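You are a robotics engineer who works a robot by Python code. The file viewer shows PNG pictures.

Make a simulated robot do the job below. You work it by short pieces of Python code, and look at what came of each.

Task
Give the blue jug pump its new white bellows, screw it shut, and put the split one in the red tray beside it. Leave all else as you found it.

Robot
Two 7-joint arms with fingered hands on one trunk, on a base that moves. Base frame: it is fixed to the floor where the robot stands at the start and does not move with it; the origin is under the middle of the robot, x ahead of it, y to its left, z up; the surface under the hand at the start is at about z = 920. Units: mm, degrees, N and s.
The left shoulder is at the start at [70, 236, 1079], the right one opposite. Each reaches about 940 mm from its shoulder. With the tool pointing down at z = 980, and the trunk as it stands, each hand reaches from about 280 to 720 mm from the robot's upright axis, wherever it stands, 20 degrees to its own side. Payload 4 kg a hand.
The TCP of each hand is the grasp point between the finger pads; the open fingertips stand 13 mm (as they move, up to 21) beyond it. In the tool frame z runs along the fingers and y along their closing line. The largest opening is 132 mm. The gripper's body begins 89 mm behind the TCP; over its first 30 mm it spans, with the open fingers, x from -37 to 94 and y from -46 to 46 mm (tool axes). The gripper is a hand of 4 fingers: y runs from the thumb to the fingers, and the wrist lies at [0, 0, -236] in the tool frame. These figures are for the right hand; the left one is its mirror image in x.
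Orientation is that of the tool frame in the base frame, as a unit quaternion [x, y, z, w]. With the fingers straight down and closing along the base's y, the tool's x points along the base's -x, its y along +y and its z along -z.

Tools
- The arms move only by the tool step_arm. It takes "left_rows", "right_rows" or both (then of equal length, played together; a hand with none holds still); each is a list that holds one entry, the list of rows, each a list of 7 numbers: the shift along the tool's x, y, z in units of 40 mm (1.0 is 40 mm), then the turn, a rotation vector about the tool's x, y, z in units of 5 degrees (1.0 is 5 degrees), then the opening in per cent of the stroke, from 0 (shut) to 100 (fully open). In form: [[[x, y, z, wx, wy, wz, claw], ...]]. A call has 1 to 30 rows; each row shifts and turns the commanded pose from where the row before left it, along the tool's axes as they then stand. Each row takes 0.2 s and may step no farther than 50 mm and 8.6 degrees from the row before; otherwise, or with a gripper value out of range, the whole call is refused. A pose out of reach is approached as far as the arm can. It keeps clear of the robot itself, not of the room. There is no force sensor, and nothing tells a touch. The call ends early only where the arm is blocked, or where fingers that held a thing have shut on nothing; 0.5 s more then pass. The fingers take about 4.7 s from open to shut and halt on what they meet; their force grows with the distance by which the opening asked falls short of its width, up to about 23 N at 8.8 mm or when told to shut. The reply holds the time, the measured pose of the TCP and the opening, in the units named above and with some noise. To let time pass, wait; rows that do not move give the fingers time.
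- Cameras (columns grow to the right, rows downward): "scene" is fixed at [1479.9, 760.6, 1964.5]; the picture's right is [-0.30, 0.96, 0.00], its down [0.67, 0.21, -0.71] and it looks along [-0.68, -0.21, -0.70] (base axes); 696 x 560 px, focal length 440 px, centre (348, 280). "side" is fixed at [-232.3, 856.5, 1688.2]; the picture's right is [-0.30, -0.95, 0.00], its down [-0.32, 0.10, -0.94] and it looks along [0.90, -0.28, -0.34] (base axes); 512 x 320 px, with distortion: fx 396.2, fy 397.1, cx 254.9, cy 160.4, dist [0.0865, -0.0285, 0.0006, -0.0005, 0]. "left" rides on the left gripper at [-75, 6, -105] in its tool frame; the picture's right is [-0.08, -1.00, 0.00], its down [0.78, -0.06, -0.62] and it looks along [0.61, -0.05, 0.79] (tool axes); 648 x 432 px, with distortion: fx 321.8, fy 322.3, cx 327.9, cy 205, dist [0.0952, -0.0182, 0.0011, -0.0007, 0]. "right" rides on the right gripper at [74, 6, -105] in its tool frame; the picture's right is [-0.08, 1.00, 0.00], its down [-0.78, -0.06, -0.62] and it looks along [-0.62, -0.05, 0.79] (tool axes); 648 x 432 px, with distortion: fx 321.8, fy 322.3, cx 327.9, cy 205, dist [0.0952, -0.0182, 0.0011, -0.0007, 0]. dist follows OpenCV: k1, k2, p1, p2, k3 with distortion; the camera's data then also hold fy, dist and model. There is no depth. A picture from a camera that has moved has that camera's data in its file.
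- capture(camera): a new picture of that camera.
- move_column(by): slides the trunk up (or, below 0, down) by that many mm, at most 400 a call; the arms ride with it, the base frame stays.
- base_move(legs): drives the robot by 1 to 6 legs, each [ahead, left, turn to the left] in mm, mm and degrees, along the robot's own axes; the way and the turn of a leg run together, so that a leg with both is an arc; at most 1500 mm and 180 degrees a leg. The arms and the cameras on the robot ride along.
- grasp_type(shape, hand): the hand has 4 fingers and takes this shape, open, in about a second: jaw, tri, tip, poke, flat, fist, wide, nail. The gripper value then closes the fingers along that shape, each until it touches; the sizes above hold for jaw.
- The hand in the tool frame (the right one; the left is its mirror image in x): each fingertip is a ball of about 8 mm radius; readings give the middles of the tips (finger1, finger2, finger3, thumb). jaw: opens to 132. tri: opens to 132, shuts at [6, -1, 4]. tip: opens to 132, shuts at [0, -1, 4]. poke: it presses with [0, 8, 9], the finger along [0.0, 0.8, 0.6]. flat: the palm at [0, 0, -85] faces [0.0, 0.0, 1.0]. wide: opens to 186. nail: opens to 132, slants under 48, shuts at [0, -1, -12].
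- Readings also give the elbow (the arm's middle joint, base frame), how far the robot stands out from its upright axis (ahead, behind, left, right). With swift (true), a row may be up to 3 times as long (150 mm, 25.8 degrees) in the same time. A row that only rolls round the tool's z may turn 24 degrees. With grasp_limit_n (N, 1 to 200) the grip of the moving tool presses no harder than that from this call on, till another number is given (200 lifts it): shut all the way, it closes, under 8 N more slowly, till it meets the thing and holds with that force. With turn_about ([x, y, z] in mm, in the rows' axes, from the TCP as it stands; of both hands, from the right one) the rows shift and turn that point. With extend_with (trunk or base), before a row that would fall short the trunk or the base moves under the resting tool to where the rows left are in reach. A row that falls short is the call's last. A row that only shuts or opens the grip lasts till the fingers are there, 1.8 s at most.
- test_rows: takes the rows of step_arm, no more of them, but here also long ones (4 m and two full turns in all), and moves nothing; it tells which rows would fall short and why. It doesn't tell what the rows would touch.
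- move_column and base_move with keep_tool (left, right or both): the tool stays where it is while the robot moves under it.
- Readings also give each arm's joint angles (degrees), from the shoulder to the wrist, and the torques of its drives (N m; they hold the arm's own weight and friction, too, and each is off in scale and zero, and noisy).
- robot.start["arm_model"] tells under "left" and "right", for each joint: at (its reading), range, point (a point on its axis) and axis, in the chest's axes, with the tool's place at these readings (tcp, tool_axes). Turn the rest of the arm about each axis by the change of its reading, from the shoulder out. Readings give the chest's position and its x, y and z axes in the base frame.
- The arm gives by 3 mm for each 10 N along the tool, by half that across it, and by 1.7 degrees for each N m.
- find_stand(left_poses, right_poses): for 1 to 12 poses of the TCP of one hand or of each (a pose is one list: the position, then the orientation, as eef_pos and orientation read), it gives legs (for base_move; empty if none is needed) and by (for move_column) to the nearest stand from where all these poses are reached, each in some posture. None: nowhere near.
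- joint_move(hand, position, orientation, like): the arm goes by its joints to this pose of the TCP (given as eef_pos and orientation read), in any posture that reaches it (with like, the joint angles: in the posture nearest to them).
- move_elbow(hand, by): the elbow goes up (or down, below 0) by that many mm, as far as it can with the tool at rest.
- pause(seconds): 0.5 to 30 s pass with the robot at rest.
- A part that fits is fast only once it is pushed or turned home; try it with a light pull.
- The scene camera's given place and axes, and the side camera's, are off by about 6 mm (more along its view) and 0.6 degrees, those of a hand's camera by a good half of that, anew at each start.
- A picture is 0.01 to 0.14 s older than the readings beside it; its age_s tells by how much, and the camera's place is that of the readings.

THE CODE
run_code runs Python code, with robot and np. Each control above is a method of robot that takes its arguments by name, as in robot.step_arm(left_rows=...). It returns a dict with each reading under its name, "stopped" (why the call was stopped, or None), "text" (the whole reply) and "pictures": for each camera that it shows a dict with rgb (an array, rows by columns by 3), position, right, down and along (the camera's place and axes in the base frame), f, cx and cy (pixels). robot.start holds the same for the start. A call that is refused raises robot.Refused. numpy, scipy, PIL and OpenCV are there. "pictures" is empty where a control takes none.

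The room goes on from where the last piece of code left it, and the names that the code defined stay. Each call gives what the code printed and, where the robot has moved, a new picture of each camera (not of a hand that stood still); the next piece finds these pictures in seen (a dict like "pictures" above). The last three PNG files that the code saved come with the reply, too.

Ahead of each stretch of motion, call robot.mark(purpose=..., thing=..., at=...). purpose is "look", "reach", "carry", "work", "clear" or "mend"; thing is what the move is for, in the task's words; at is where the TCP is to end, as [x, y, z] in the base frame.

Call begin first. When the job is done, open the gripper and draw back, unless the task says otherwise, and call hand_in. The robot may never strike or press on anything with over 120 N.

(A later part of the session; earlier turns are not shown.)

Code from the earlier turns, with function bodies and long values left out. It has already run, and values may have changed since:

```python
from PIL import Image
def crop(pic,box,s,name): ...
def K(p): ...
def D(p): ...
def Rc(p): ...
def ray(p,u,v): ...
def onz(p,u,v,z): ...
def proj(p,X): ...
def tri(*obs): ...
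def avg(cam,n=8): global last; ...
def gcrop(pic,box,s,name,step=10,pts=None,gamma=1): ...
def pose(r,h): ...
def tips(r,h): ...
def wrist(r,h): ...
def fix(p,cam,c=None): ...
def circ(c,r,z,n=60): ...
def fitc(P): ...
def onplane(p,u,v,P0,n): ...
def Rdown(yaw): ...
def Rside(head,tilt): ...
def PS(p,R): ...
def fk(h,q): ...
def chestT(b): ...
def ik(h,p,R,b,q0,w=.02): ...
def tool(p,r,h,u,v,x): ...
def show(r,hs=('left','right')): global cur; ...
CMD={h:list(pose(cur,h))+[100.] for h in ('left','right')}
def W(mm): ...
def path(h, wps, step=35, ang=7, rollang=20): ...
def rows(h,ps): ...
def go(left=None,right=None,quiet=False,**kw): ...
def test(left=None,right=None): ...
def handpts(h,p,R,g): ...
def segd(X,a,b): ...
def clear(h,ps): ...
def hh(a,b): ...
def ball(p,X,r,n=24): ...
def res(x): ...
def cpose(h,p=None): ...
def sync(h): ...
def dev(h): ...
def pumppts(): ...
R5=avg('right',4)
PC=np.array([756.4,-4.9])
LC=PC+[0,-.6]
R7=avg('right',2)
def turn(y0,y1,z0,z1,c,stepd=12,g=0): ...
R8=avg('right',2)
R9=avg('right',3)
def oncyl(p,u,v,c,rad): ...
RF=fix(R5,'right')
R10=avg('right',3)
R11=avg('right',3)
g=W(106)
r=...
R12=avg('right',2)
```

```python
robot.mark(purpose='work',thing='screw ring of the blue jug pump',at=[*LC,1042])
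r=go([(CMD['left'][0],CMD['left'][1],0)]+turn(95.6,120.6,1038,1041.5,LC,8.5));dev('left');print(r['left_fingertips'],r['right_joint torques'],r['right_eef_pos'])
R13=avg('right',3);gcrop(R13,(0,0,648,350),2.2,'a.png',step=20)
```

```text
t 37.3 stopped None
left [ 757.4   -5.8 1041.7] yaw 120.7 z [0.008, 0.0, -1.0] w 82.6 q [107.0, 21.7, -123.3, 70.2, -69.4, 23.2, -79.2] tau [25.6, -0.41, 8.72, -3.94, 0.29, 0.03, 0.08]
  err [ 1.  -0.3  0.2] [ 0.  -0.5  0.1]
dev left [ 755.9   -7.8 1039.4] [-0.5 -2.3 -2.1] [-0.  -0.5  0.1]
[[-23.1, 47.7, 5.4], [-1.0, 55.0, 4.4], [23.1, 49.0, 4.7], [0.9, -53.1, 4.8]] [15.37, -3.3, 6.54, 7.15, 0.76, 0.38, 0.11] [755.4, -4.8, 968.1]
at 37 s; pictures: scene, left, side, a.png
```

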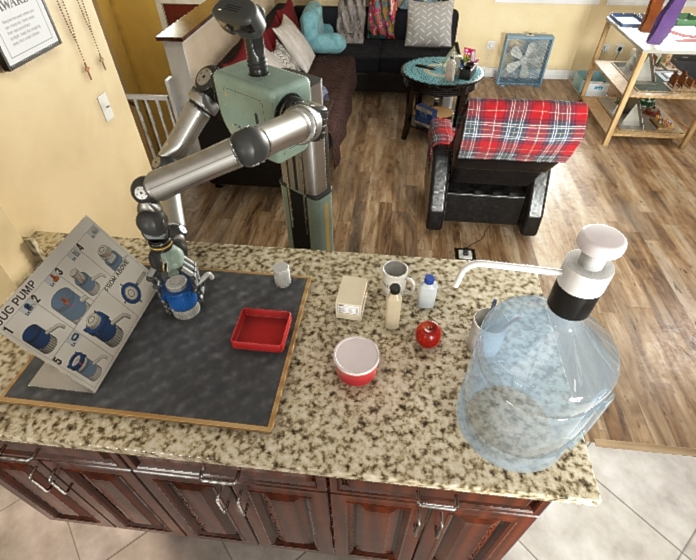

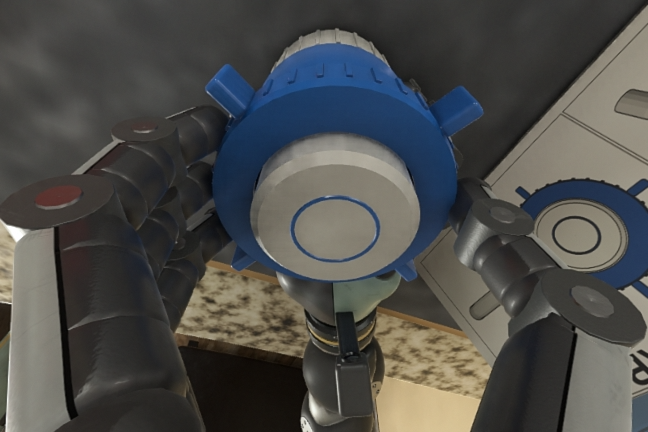

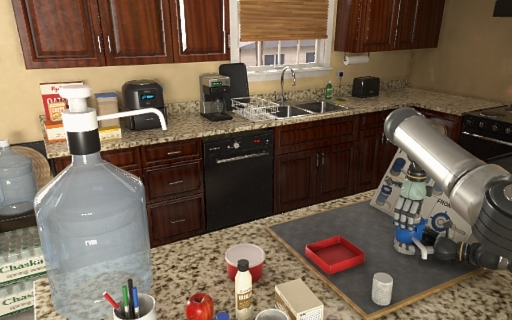

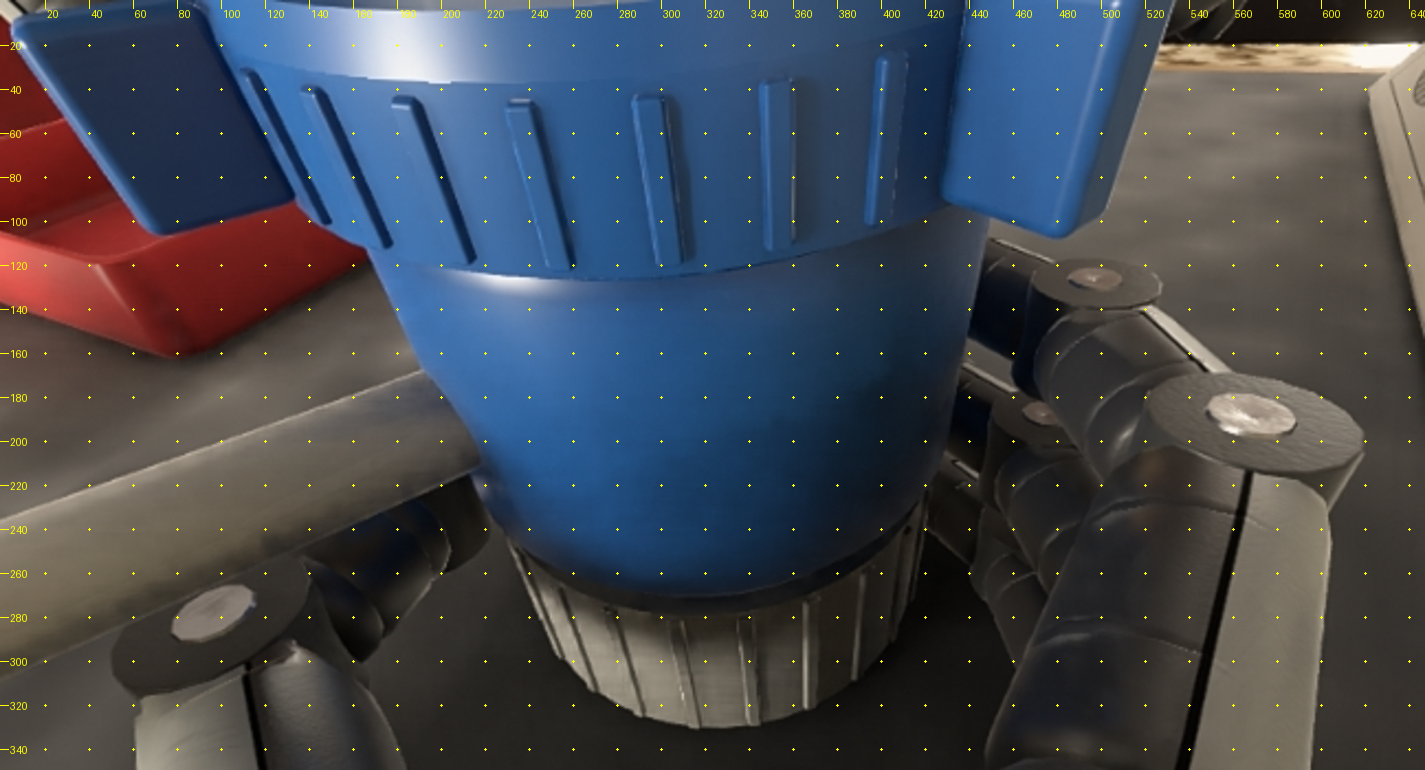

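```python
r=go(turn(120.6,255.6,1041.5,1042.7,LC,15));dev('left');print(r['left_fingertips'],r['right_joint torques'],r['right_eef_pos'])
R14=avg('right',3);gcrop(R14,(0,0,648,350),2.2,'a.png',step=20)
```

```text
t 39.4 stopped None
left [ 754.9   -5.6 1042.6] yaw 255.6 z [0.004, -0.001, -1.0] w 82.4 q [105.5, 22.4, -120.0, 69.3, -72.2, 21.3, 54.1] tau [25.8, -0.54, 9.26, -4.74, 1.04, -0.31, -0.02]
  err [-1.5 -0.1 -0.1] [-0.  -0.2  0. ]
dev left [ 757.5   -5.8 1041.4] [ 1.1 -0.3 -1.3] [ 0.1 -0.2 -0. ]
[[-23.1, 47.2, 4.7], [-1.0, 55.0, 4.4], [22.7, 48.2, 5.3], [0.9, -53.1, 4.8]] [15.05, -4.09, 5.57, 8.15, 0.36, 0.89, 0.02] [756.0, -4.7, 968.2]
at 39 s; pictures: scene, left, side, a.png
```

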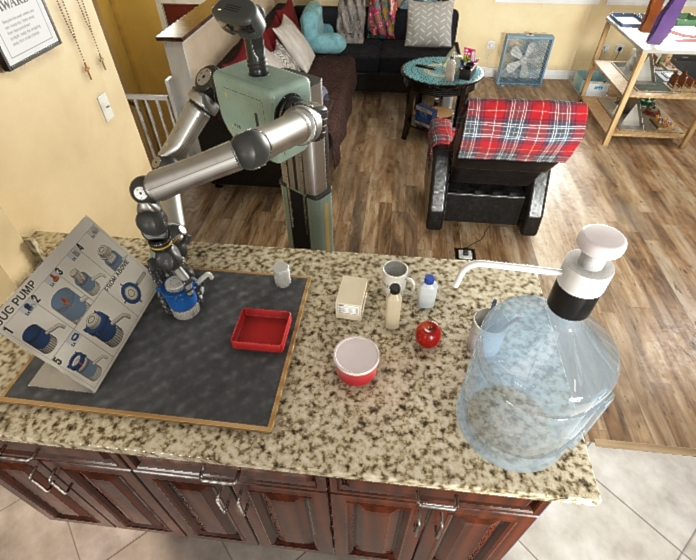

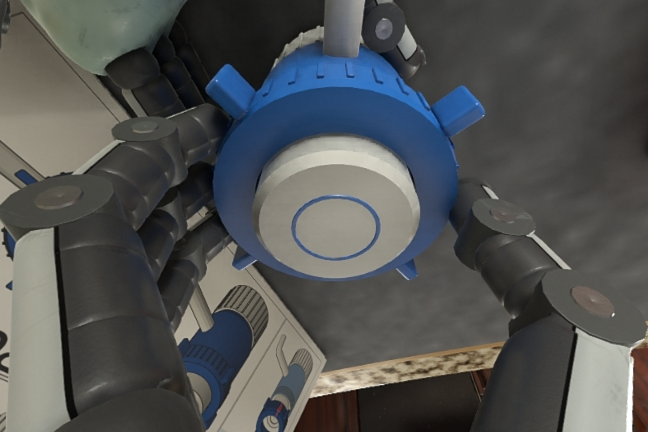

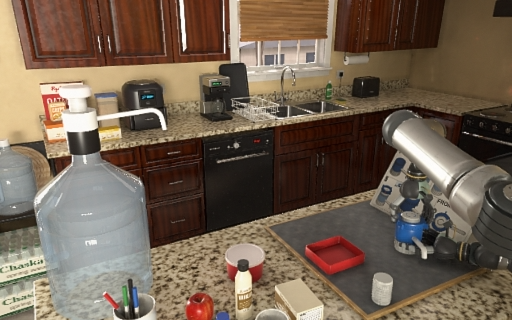

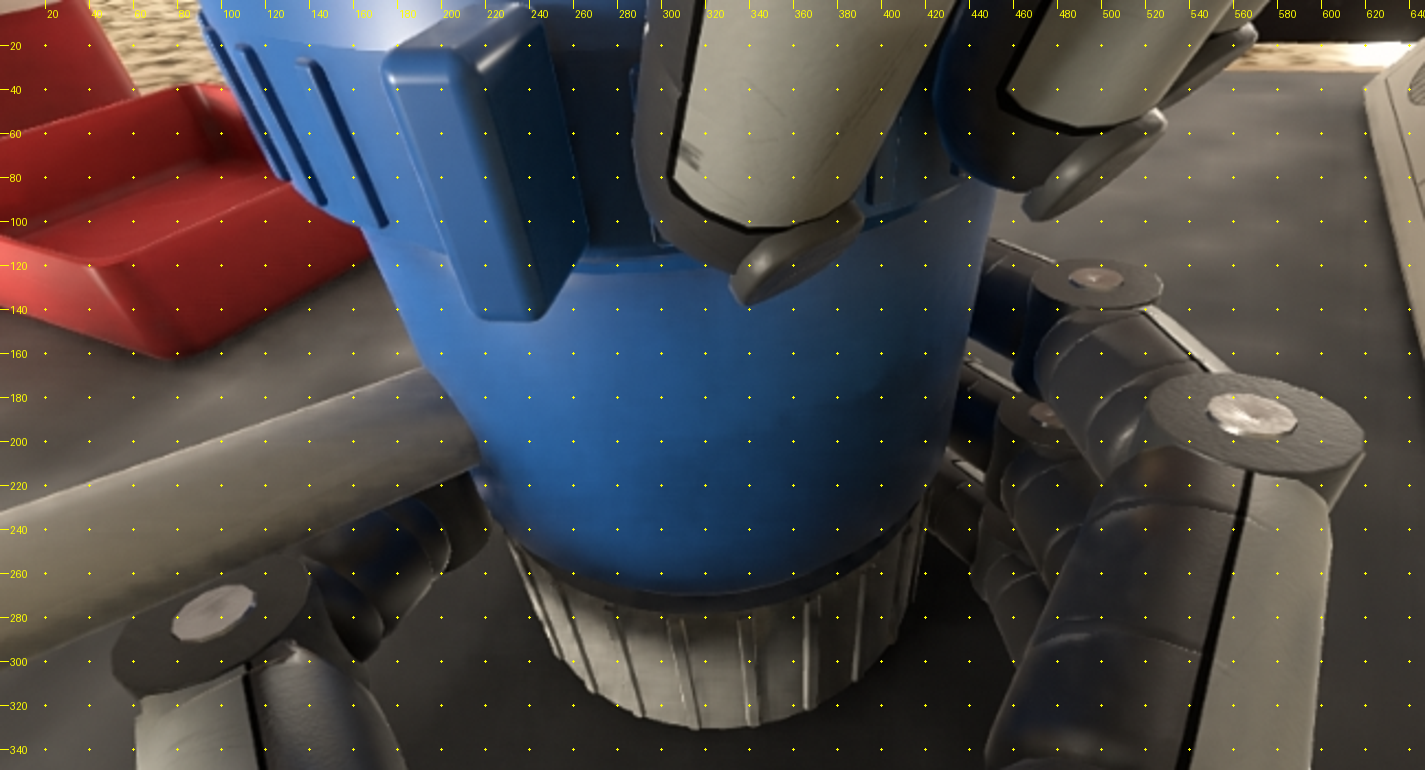

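```python
r=go(turn(255.6,315.6,1042.7,1043.3,LC,15));dev('left');print(r['right_joint torques'],r['right_eef_pos'])
R15=avg('right',3);gcrop(R15,(0,0,648,350),2.2,'a.png',step=20)
if r['left_joint torques'][0]>24.6:
    r=go(turn(315.6,370.6,1043.3,1043.8,LC,14));dev('left');print(r['right_joint torques'],r['right_eef_pos'])
    R16=avg('right',3);gcrop(R16,(0,0,648,350),2.2,'b.png',step=20)
```

```text
t 40.7 stopped None
left [ 754.6   -5.8 1042.7] yaw 315.8 z [0.003, -0.001, -1.0] w 81.6 q [105.5, 22.3, -120.0, 69.2, -72.2, 21.4, 114.3] tau [26.22, 0.04, 8.71, -4.67, 0.88, -0.71, 0.04]
  err [-1.8 -0.3 -0.6] [-0.1 -0.2  0.2]
dev left [ 756.8   -5.1 1040.6] [ 0.4  0.4 -2.7] [-0.  -0.1  0.3]
[15.18, -3.58, 5.76, 7.86, 0.58, 0.84, 0.11] [755.8, -3.5, 968.0]
t 41.8 stopped None
left [ 757.2   -5.1 1043.8] yaw 10.7 z [0.0, 0.0, -1.0] w 81.7 q [101.7, 23.3, -112.0, 66.7, -78.1, 16.5, 165.6] tau [26.92, 0.46, 8.87, -4.27, 0.59, -0.79, 0.05]
  err [0.8 0.4 0. ] [0.  0.  0.1]
dev left [ 755.9   -6.3 1042.2] [-0.5 -0.8 -1.6] [-0.   0.   0.1]
[14.68, -3.59, 6.02, 6.65, 0.43, 0.68, 0.13] [755.7, -2.6, 968.4]
at 42 s; pictures: scene, left, side, a.png, b.png
```

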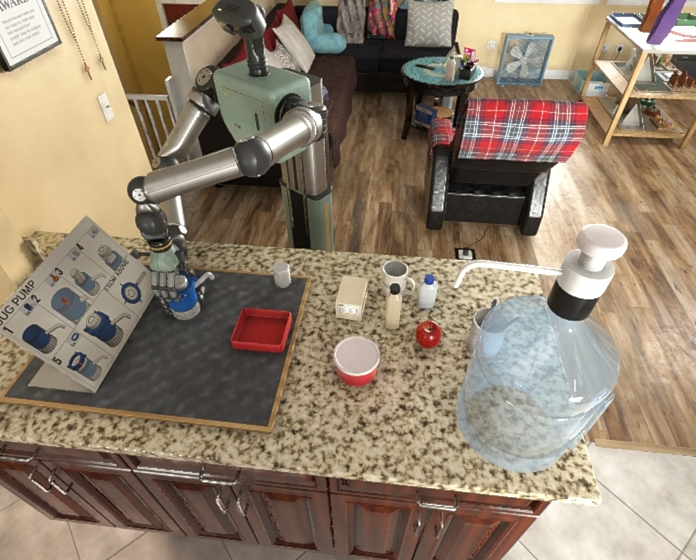

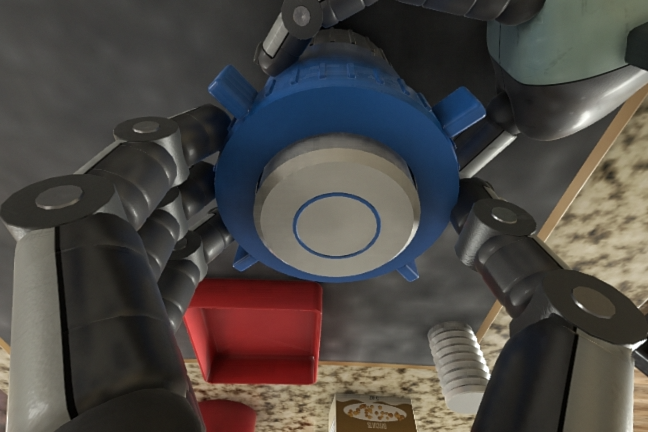

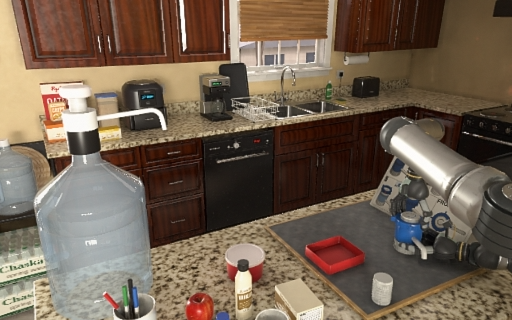

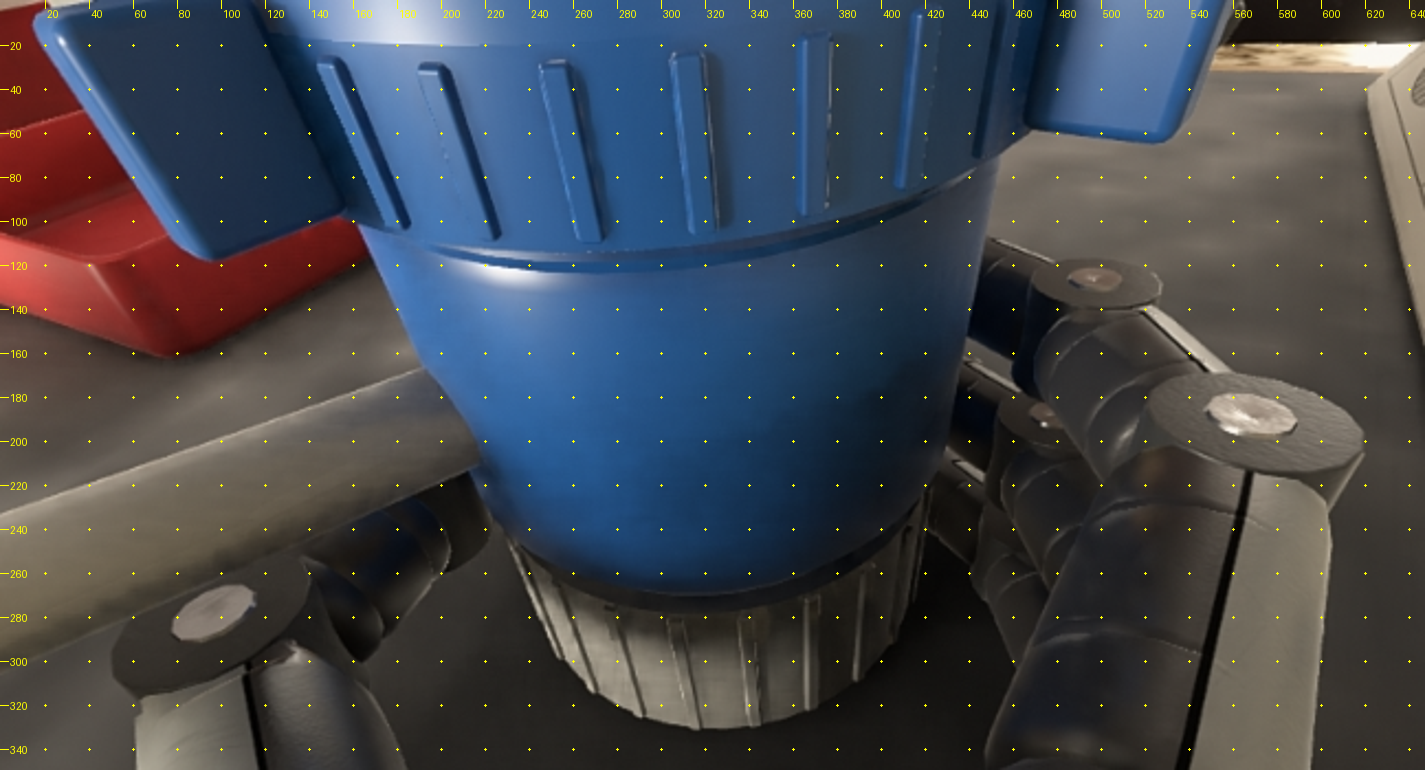

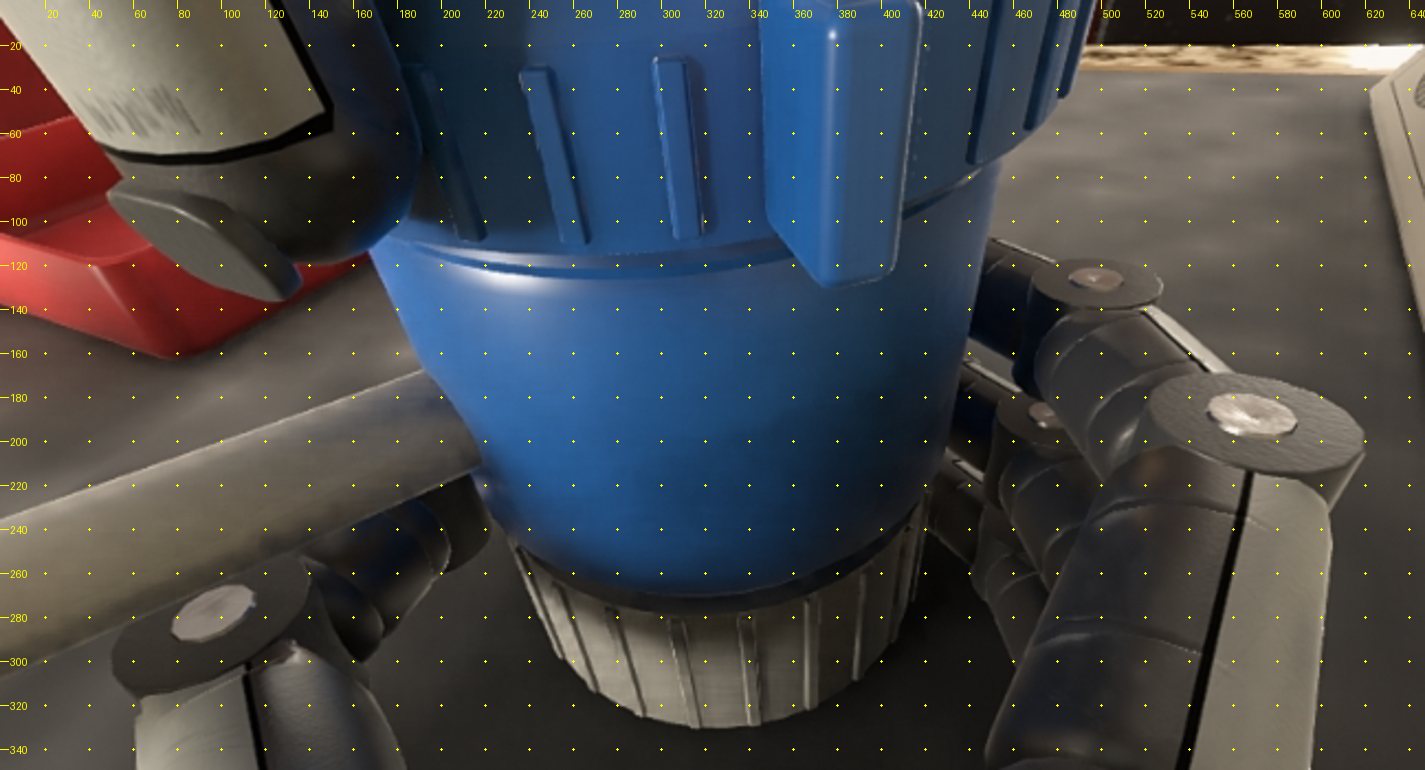

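```python
def regrip(y0,y1,z,c):
    g=W(106)
    r=go([(np.r_[c,z+.5],CMD['left'][1],0),(np.r_[c,z+.5],CMD['left'][1],g)])
    assert r['left_width']>98 and not r['stopped']
    s=np.sign(y1-y0)
    ps=[(np.r_[c,z+14],Rdown(y0),g),(np.r_[c,z+24],Rdown(y0+1.5*s),g)]+turn(y0+1.5*s,y1-1.5*s,z+25,z+25,c,23,g)+[(np.r_[c,z+20],Rdown(y1),g),(np.r_[c,z+9],Rdown(y1),g),(np.r_[c,z],Rdown(y1),g)]
    r=go(ps);dev('left');assert not r['stopped']
    return r
robot.mark(purpose='reach',thing='screw ring of the blue jug pump',at=[*LC,1040])
r=regrip(370.6,100.6,1039.8,LC)
robot.mark(purpose='work',thing='screw ring of the blue jug pump',at=[*LC,1044])
r=go([(CMD['left'][0],CMD['left'][1],0)]+turn(100.6,130.6,1039.8,1043,LC,15)+turn(130.6,160.6,1043,1043.3,LC,15));dev('left');print(r['left_fingertips'],r['right_joint torques'],r['right_eef_pos'])
R17=avg('right',3);gcrop(R17,(0,0,648,350),2.2,'a.png',step=20)
if r['left_joint torques'][0]>24.3:
    r=go(turn(160.6,235.6,1043.3,1044,LC,15));dev('left');print(r['right_joint torques'],r['right_eef_pos'])
    R18=avg('right',3);gcrop(R18,(0,0,648,350),2.2,'b.png',step=20)
```

```text
t 43.4 stopped None
left [ 756.9   -5.8 1041.6] yaw 10.4 z [0.006, 0.001, -1.0] w 107.0 q [101.6, 23.5, -112.0, 67.0, -77.9, 16.0, 165.5] tau [22.68, 0.03, 7.45, -2.5, 0.17, -0.06, -0.01]
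  err [ 0.5 -0.3  1.3] [ 0.  -0.3 -0.2]
t 47.2 stopped None
left [ 756.7   -5.7 1040.6] yaw 100.8 z [0.002, -0.002, -1.0] w 106.9 q [109.2, 20.6, -128.4, 71.4, -65.0, 26.5, -96.6] tau [22.45, -0.57, 6.35, -3.65, 0.29, -0.11, 0.09]
  err [ 0.3 -0.2  0.8] [-0.1 -0.1  0.2]
dev left [ 753.1   -5.9 1039.5] [-3.3 -0.4 -0.3] [-0.1 -0.1  0.2]
t 50.1 stopped None
left [ 755.8   -5.7 1043.3] yaw 160.5 z [0.006, -0.001, -1.0] w 82.5 q [105.3, 22.5, -119.5, 69.2, -72.3, 21.0, -41.1] tau [25.79, -1.46, 8.64, -4.4, 0.57, 0.28, -0.02]
  err [-0.6 -0.2  0. ] [-0.1 -0.3 -0.1]
dev left [ 756.6   -8.  1041.8] [ 0.2 -2.5 -1.5] [-0.2 -0.3  0.1]
[[-22.9, 48.2, 4.4], [-0.5, 54.4, 5.4], [23.7, 48.6, 5.3], [-0.4, -51.5, 4.0]] [15.42, -3.88, 6.31, 7.02, 0.66, 0.65, 0.06] [755.2, -4.9, 968.2]
t 51.6 stopped None
left [ 755.1   -5.9 1045.2] yaw 235.7 z [0.007, 0.002, -1.0] w 81.6 q [105.1, 22.5, -118.6, 69.0, -73.4, 20.4, 33.6] tau [22.65, -1.5, 7.25, -3.44, 0.84, -0.01, -0.07]
  err [-1.3 -0.4  1.2] [ 0.1 -0.4  0.1]
dev left [ 755.8   -6.7 1044.4] [-0.6 -1.2  0.4] [ 0.2 -0.4 -0. ]
[15.64, -4.58, 6.3, 8.11, 0.81, 1.03, 0.06] [756.0, -3.4, 967.9]
at 52 s; pictures: scene, left, side, a.png, b.png
```

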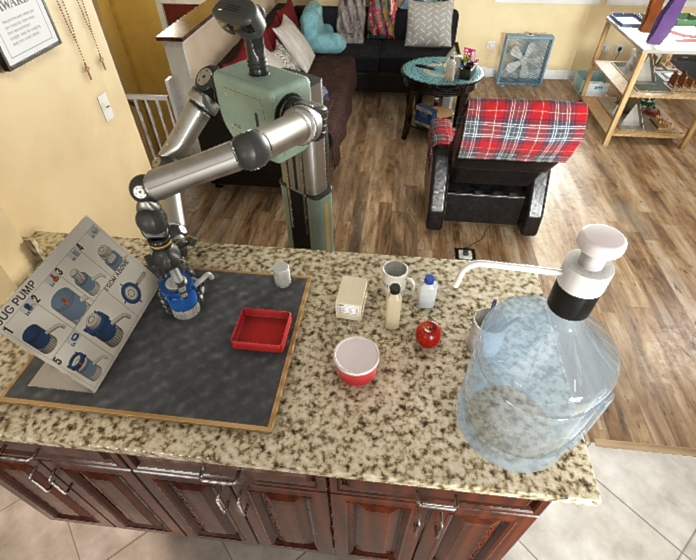

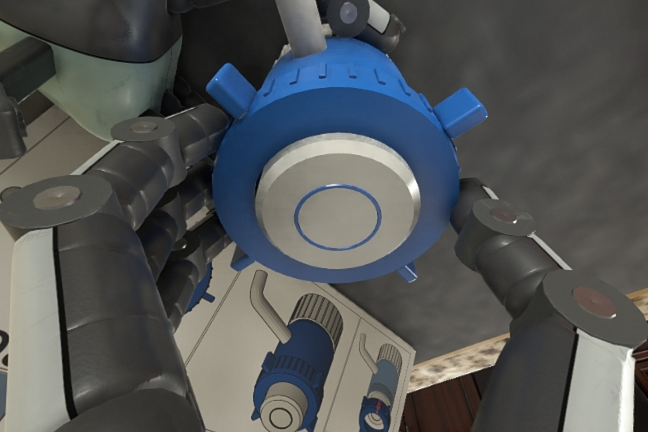

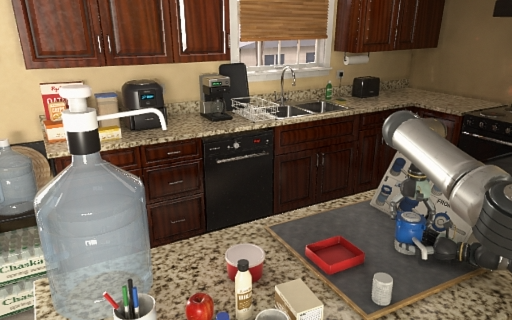

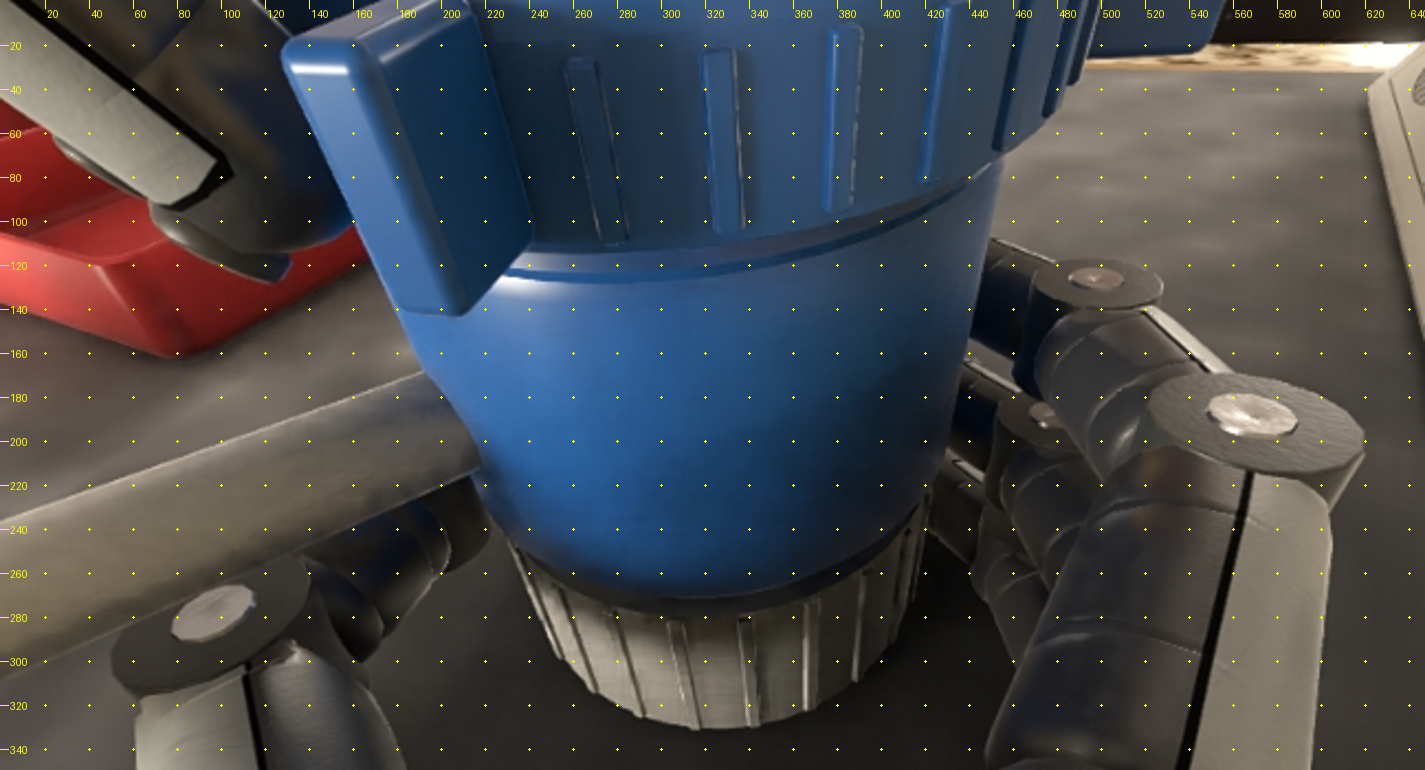

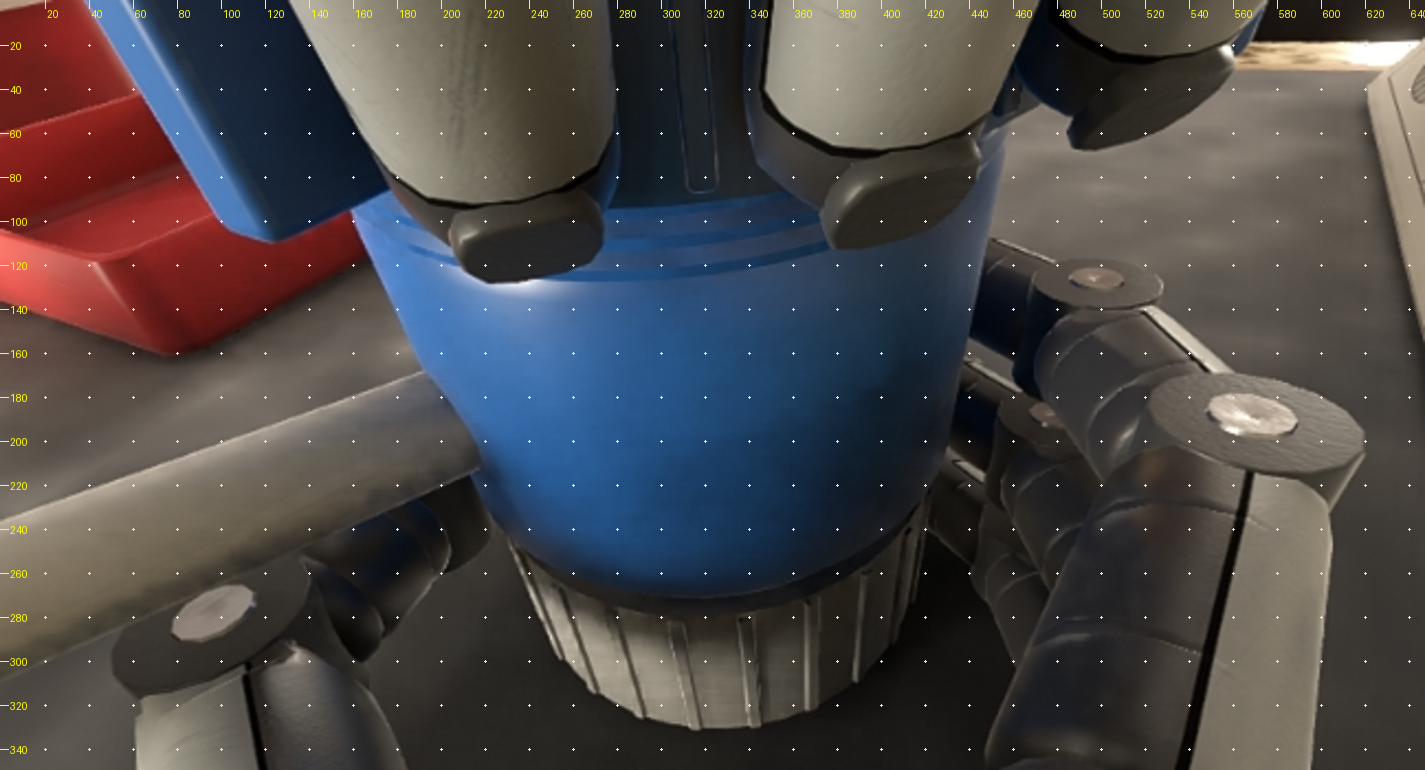

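```python
RS=np.array([640.,135.])
robot.mark(purpose='carry',thing='screw ring of the blue jug pump',at=[*RS,947])
r=go(path('left',[([*LC,1060],None,None,8),([*LC,1100],None,None,14)]));dev('left')
L19=avg('left',3);R19=avg('right',3);S19=avg('scene',4);D19=avg('side',4)
gcrop(fix(S19,'scene'),(150,250,225,330),10,'a.png')
gcrop(fix(D19,'side'),(380,190,440,265),11,'b.png')
gcrop(R19,(0,0,648,350),2,'c.png',step=20)
```

```text
t 53.1 stopped None
left [ 756.8   -6.3 1100.7] yaw 235.3 z [0.011, 0.001, -1.0] w 81.6 q [112.1, 21.3, -121.9, 69.4, -75.0, 26.7, 33.2] tau [22.11, -1.2, 6.2, -4.39, 0.09, 0.04, -0.1]
  err [ 0.4 -0.8  0.7] [ 0.  -0.6 -0.3]
dev left [ 757.7   -6.7 1099.1] [ 1.3 -1.2 -0.9] [ 0.1 -0.6 -0.1]
at 53 s; pictures: scene, left, side, a.png, b.png, c.png
```

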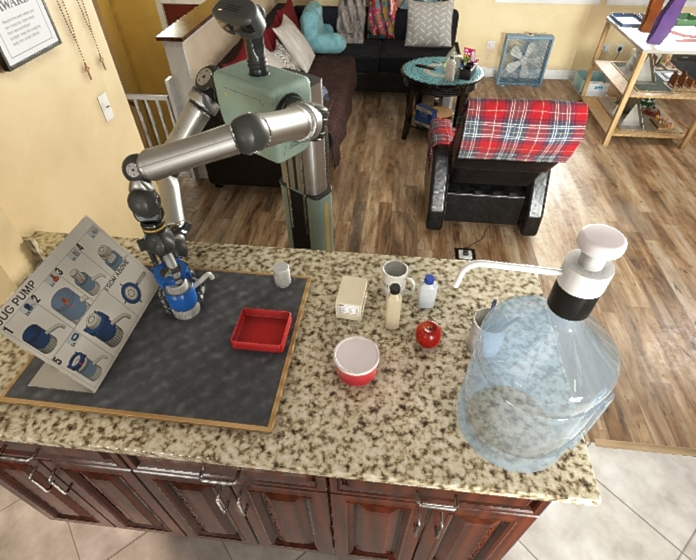

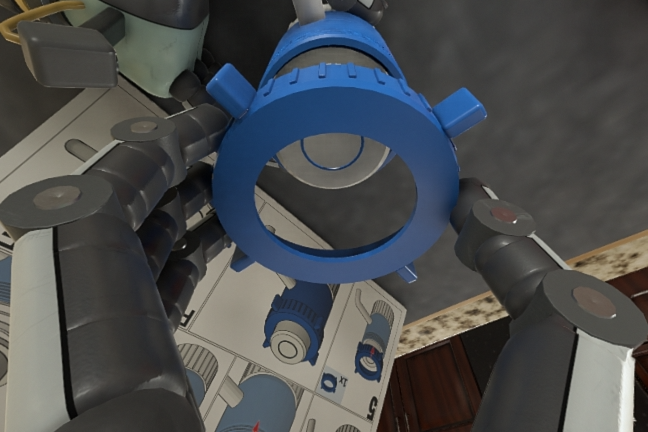

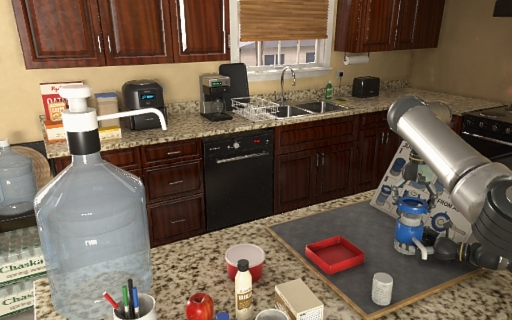

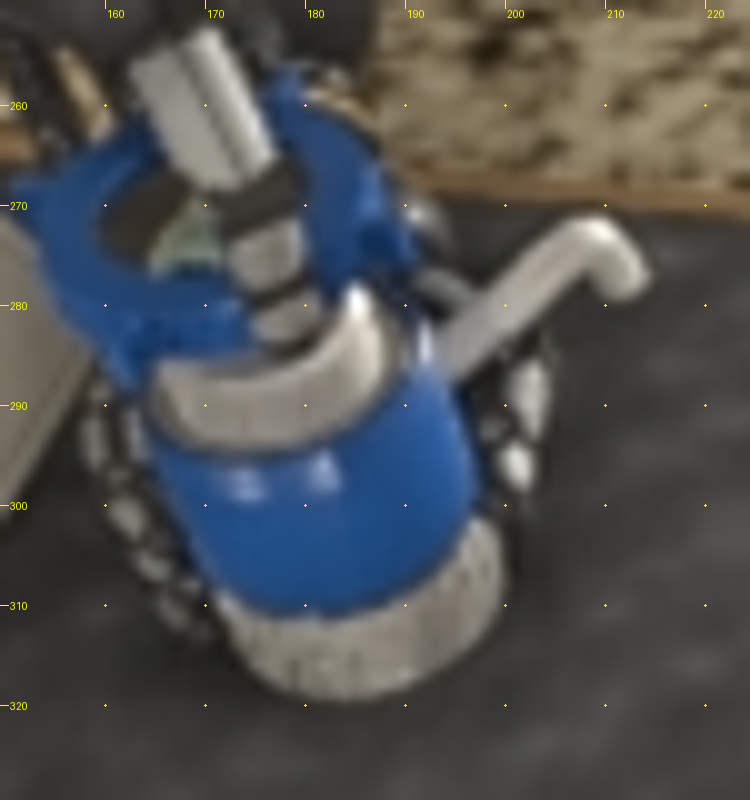

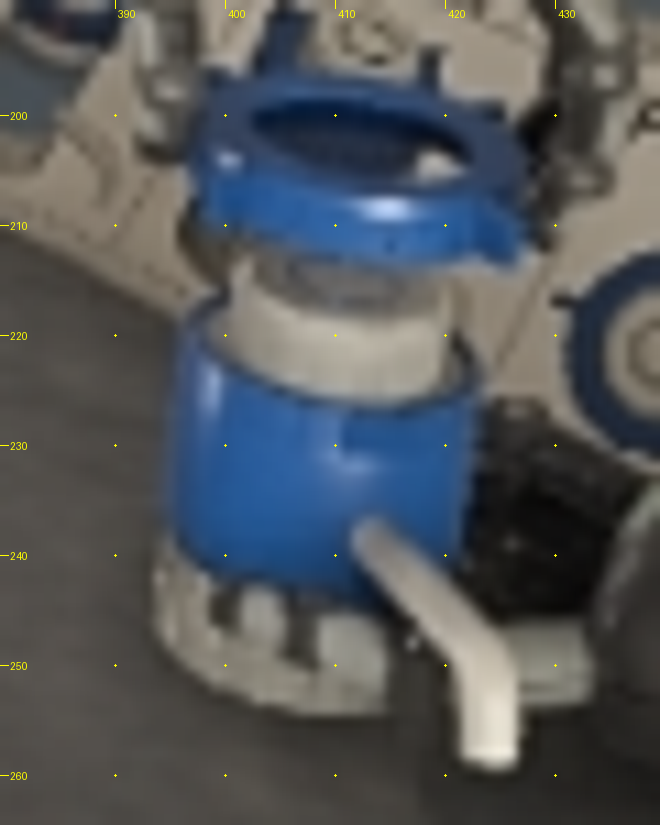

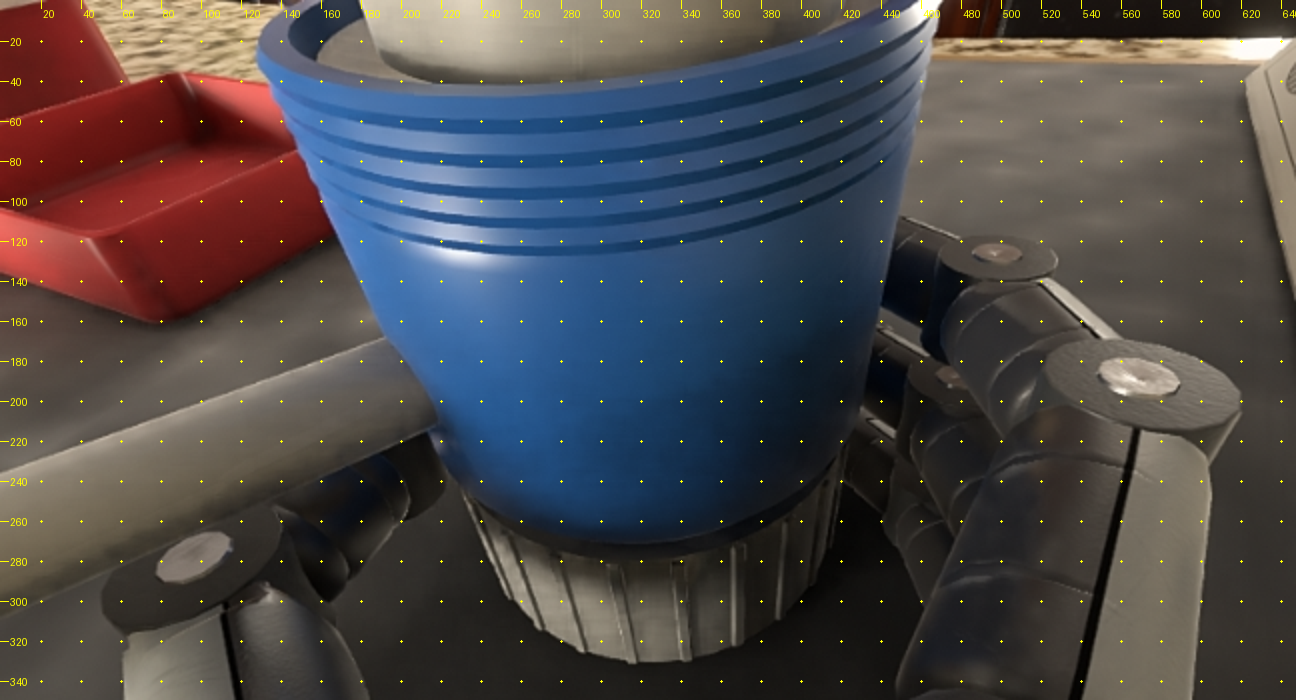

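```python
def curve(ctrl,yaw0,yaw1,g0,g1=None,step=32,nmin=1):
    # Bezier from the commanded place through control points, even steps; tool stays down
    Pc=np.array([CMD['left'][0]]+[np.array(c,float) for c in ctrl]);g1=g0 if g1 is None else g1
    t=np.linspace(0,1,200);from scipy.special import comb
    n=len(Pc)-1;B=sum(comb(n,k)*np.outer(t**k*(1-t)**(n-k),Pc[k]) for k in range(n+1))
    s=np.r_[0,np.cumsum(np.linalg.norm(np.diff(B,axis=0),axis=1))]
    m=int(max(nmin,np.ceil(s[-1]/step),np.ceil(abs(yaw1-yaw0)/8.3)))
    return [(np.array([np.interp(s[-1]*i/m,s,B[:,k]) for k in range(3)]),Rdown(yaw0+(yaw1-yaw0)*i/m),g1) for i in range(1,m+1)]
ps=curve([[690,100,1100],[*RS,1080],[*RS,975]],235.6,235.6,0)
ps+=[(np.r_[RS,z],Rdown(235.6),0) for z in (961,952,947.8)]
print(clear('left',ps).T,[round(hh(a,CMD['right'])) for a in ps])
r=go(ps);dev('left')
S20=avg('scene',3);D20=avg('side',3);gcrop(fix(D20,'side'),(350,230,430,300),11,'b.png',pts=circ(RS,45,933))
```

```text
[[186.8 208.8 229.2 247.2 260.6 267.3 267.1 261.5 255.  252.2 250.4 249.6]
 [ 84.5  84.8  85.7  87.6  87.1  83.   77.   69.   63.6  60.7  59.   58.2]
 [ 44.6  43.   43.   53.4  69.   84.6  94.7  99.9 101.4  98.2  96.4  95.8]
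 [151.6 150.  146.4 139.7 127.7 108.7  83.5  55.7  27.   13.    4.   -0.2]] [79, 87, 97, 110, 115, 116, 114, 110, 104, 102, 101, 100]
t 55.9 stopped None
left [639.5 134.2 948.1] yaw 235.4 z [0.001, -0.003, -1.0] w 81.6 q [104.0, 49.2, -126.2, 107.1, -62.9, 1.3, 42.6] tau [17.17, -1.79, 7.8, -0.19, 0.22, -0.13, 0.01]
  err [-0.5 -0.8  0.3] [-0.1 -0.1 -0.2]
dev left [641.9 133.7 946.6] [ 1.9 -1.3 -1.2] [ 0.  -0.1 -0.1]
at 56 s; pictures: scene, left, side, b.png
```

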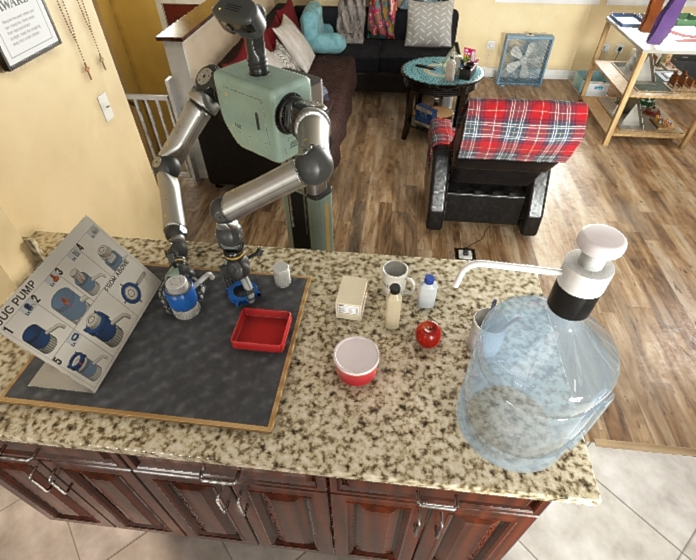

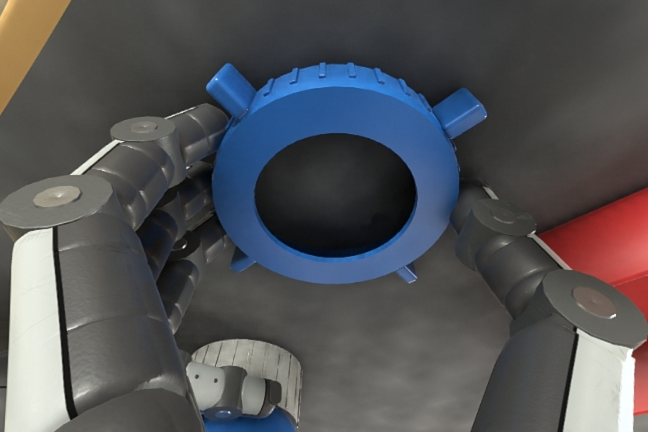

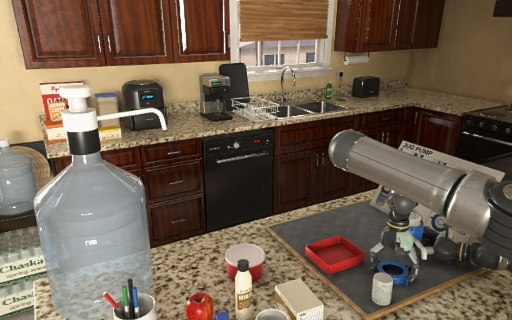

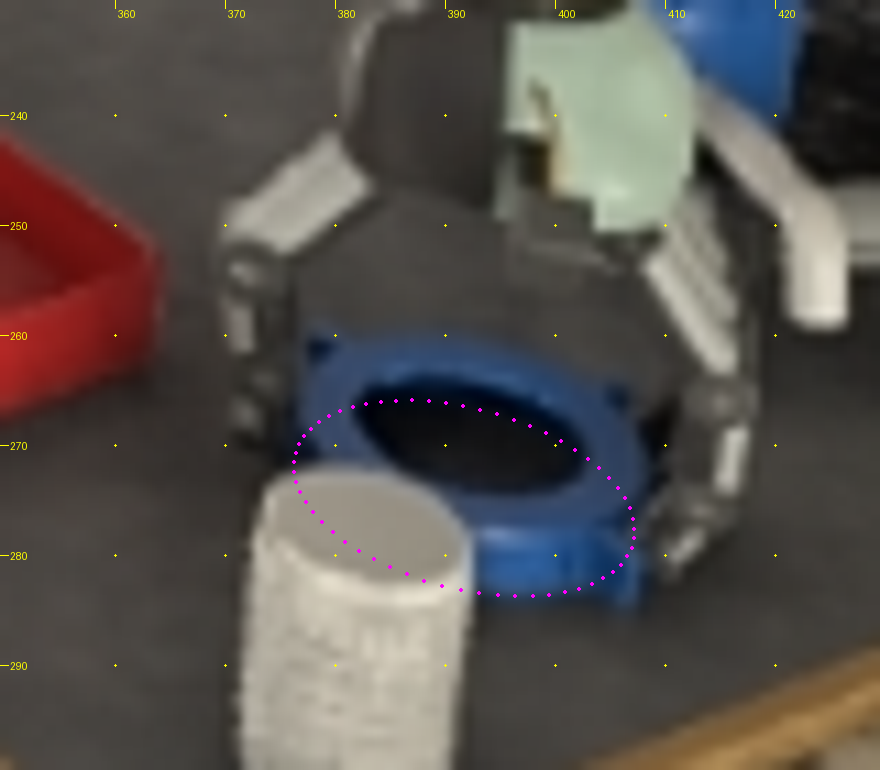

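```python
L20=avg('left',2)
robot.mark(purpose='clear',thing='screw ring of the blue jug pump',at=[*RS,985])
r=go([(np.r_[RS,947],Rdown(235.6),0),(np.r_[RS,947],Rdown(235.6),W(104))])
L21=avg('left',2)
robot.mark(purpose='reach',thing='white button of the blue jug pump',at=[*LC,1052])
ps=[(np.r_[RS,962],Rdown(235.6),W(104)),(np.r_[RS,985],Rdown(235.6),W(104))]
keep=list(CMD['left']);CMD['left']=list(ps[-1])
ps+=curve([[*RS,1110],[720,40,1125],[*LC,1100]],235.6,190,W(80));CMD['left']=keep
print(clear('left',ps).T,[round(hh(a,CMD['right'])) for a in ps])
r=go(ps);dev('left')
L22=avg('left',3)
Image.fromarray(np.hstack([L20['rgb'][40:300,190:500],L21['rgb'][40:300,190:500]])).resize((1240,520),Image.BICUBIC).save('a.png')
gcrop(fix(L22,'left'),(220,0,460,230),4.5,'b.png',step=20,pts=np.vstack([circ(PC,40.5,1037),circ(PC,15.1,1059.4)]))
```

```text
t 57.8 stopped None
left [639.3 134.1 948.2] yaw 235.4 z [0.001, -0.003, -1.0] w 104.3 q [104.0, 49.3, -126.2, 107.2, -62.9, 1.2, 42.7] tau [16.66, -1.67, 7.8, -0.36, 0.11, 0.01, 0.0]
  err [-0.7 -0.9  1.2] [-0.1 -0.1 -0.2]
[[222.7 226.1 240.9 245.9 247.7 244.2 234.9 221.  204.  184.6 163.3]
 [ 34.8  33.3  48.5  55.5  65.   74.7  83.6  90.4  93.3  91.1  83. ]
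 [ 98.5 100.1 101.9  98.9  91.8  84.3  76.4  66.4  57.9  53.   45.3]
 [ 14.   37.   65.5  93.  117.6 137.3 151.2 159.3 162.2 159.9 152. ]] [89, 89, 99, 105, 105, 103, 90, 74, 59, 46, 35]
t 60.6 stopped None
left [ 754.5   -6.4 1101.4] yaw 189.8 z [0.001, 0.002, -1.0] w 78.8 q [114.0, 20.4, -125.9, 70.5, -71.7, 29.6, -10.3] tau [22.87, -0.71, 6.63, -3.29, 0.29, -0.1, 0.02]
  err [-1.9 -0.9  1.4] [ 0.1 -0.1 -0.2]
dev left [ 755.3   -6.9 1100.4] [-1.1 -1.4  0.4] [ 0.  -0.2 -0.1]
at 61 s; pictures: scene, left, side, a.png, b.png
```

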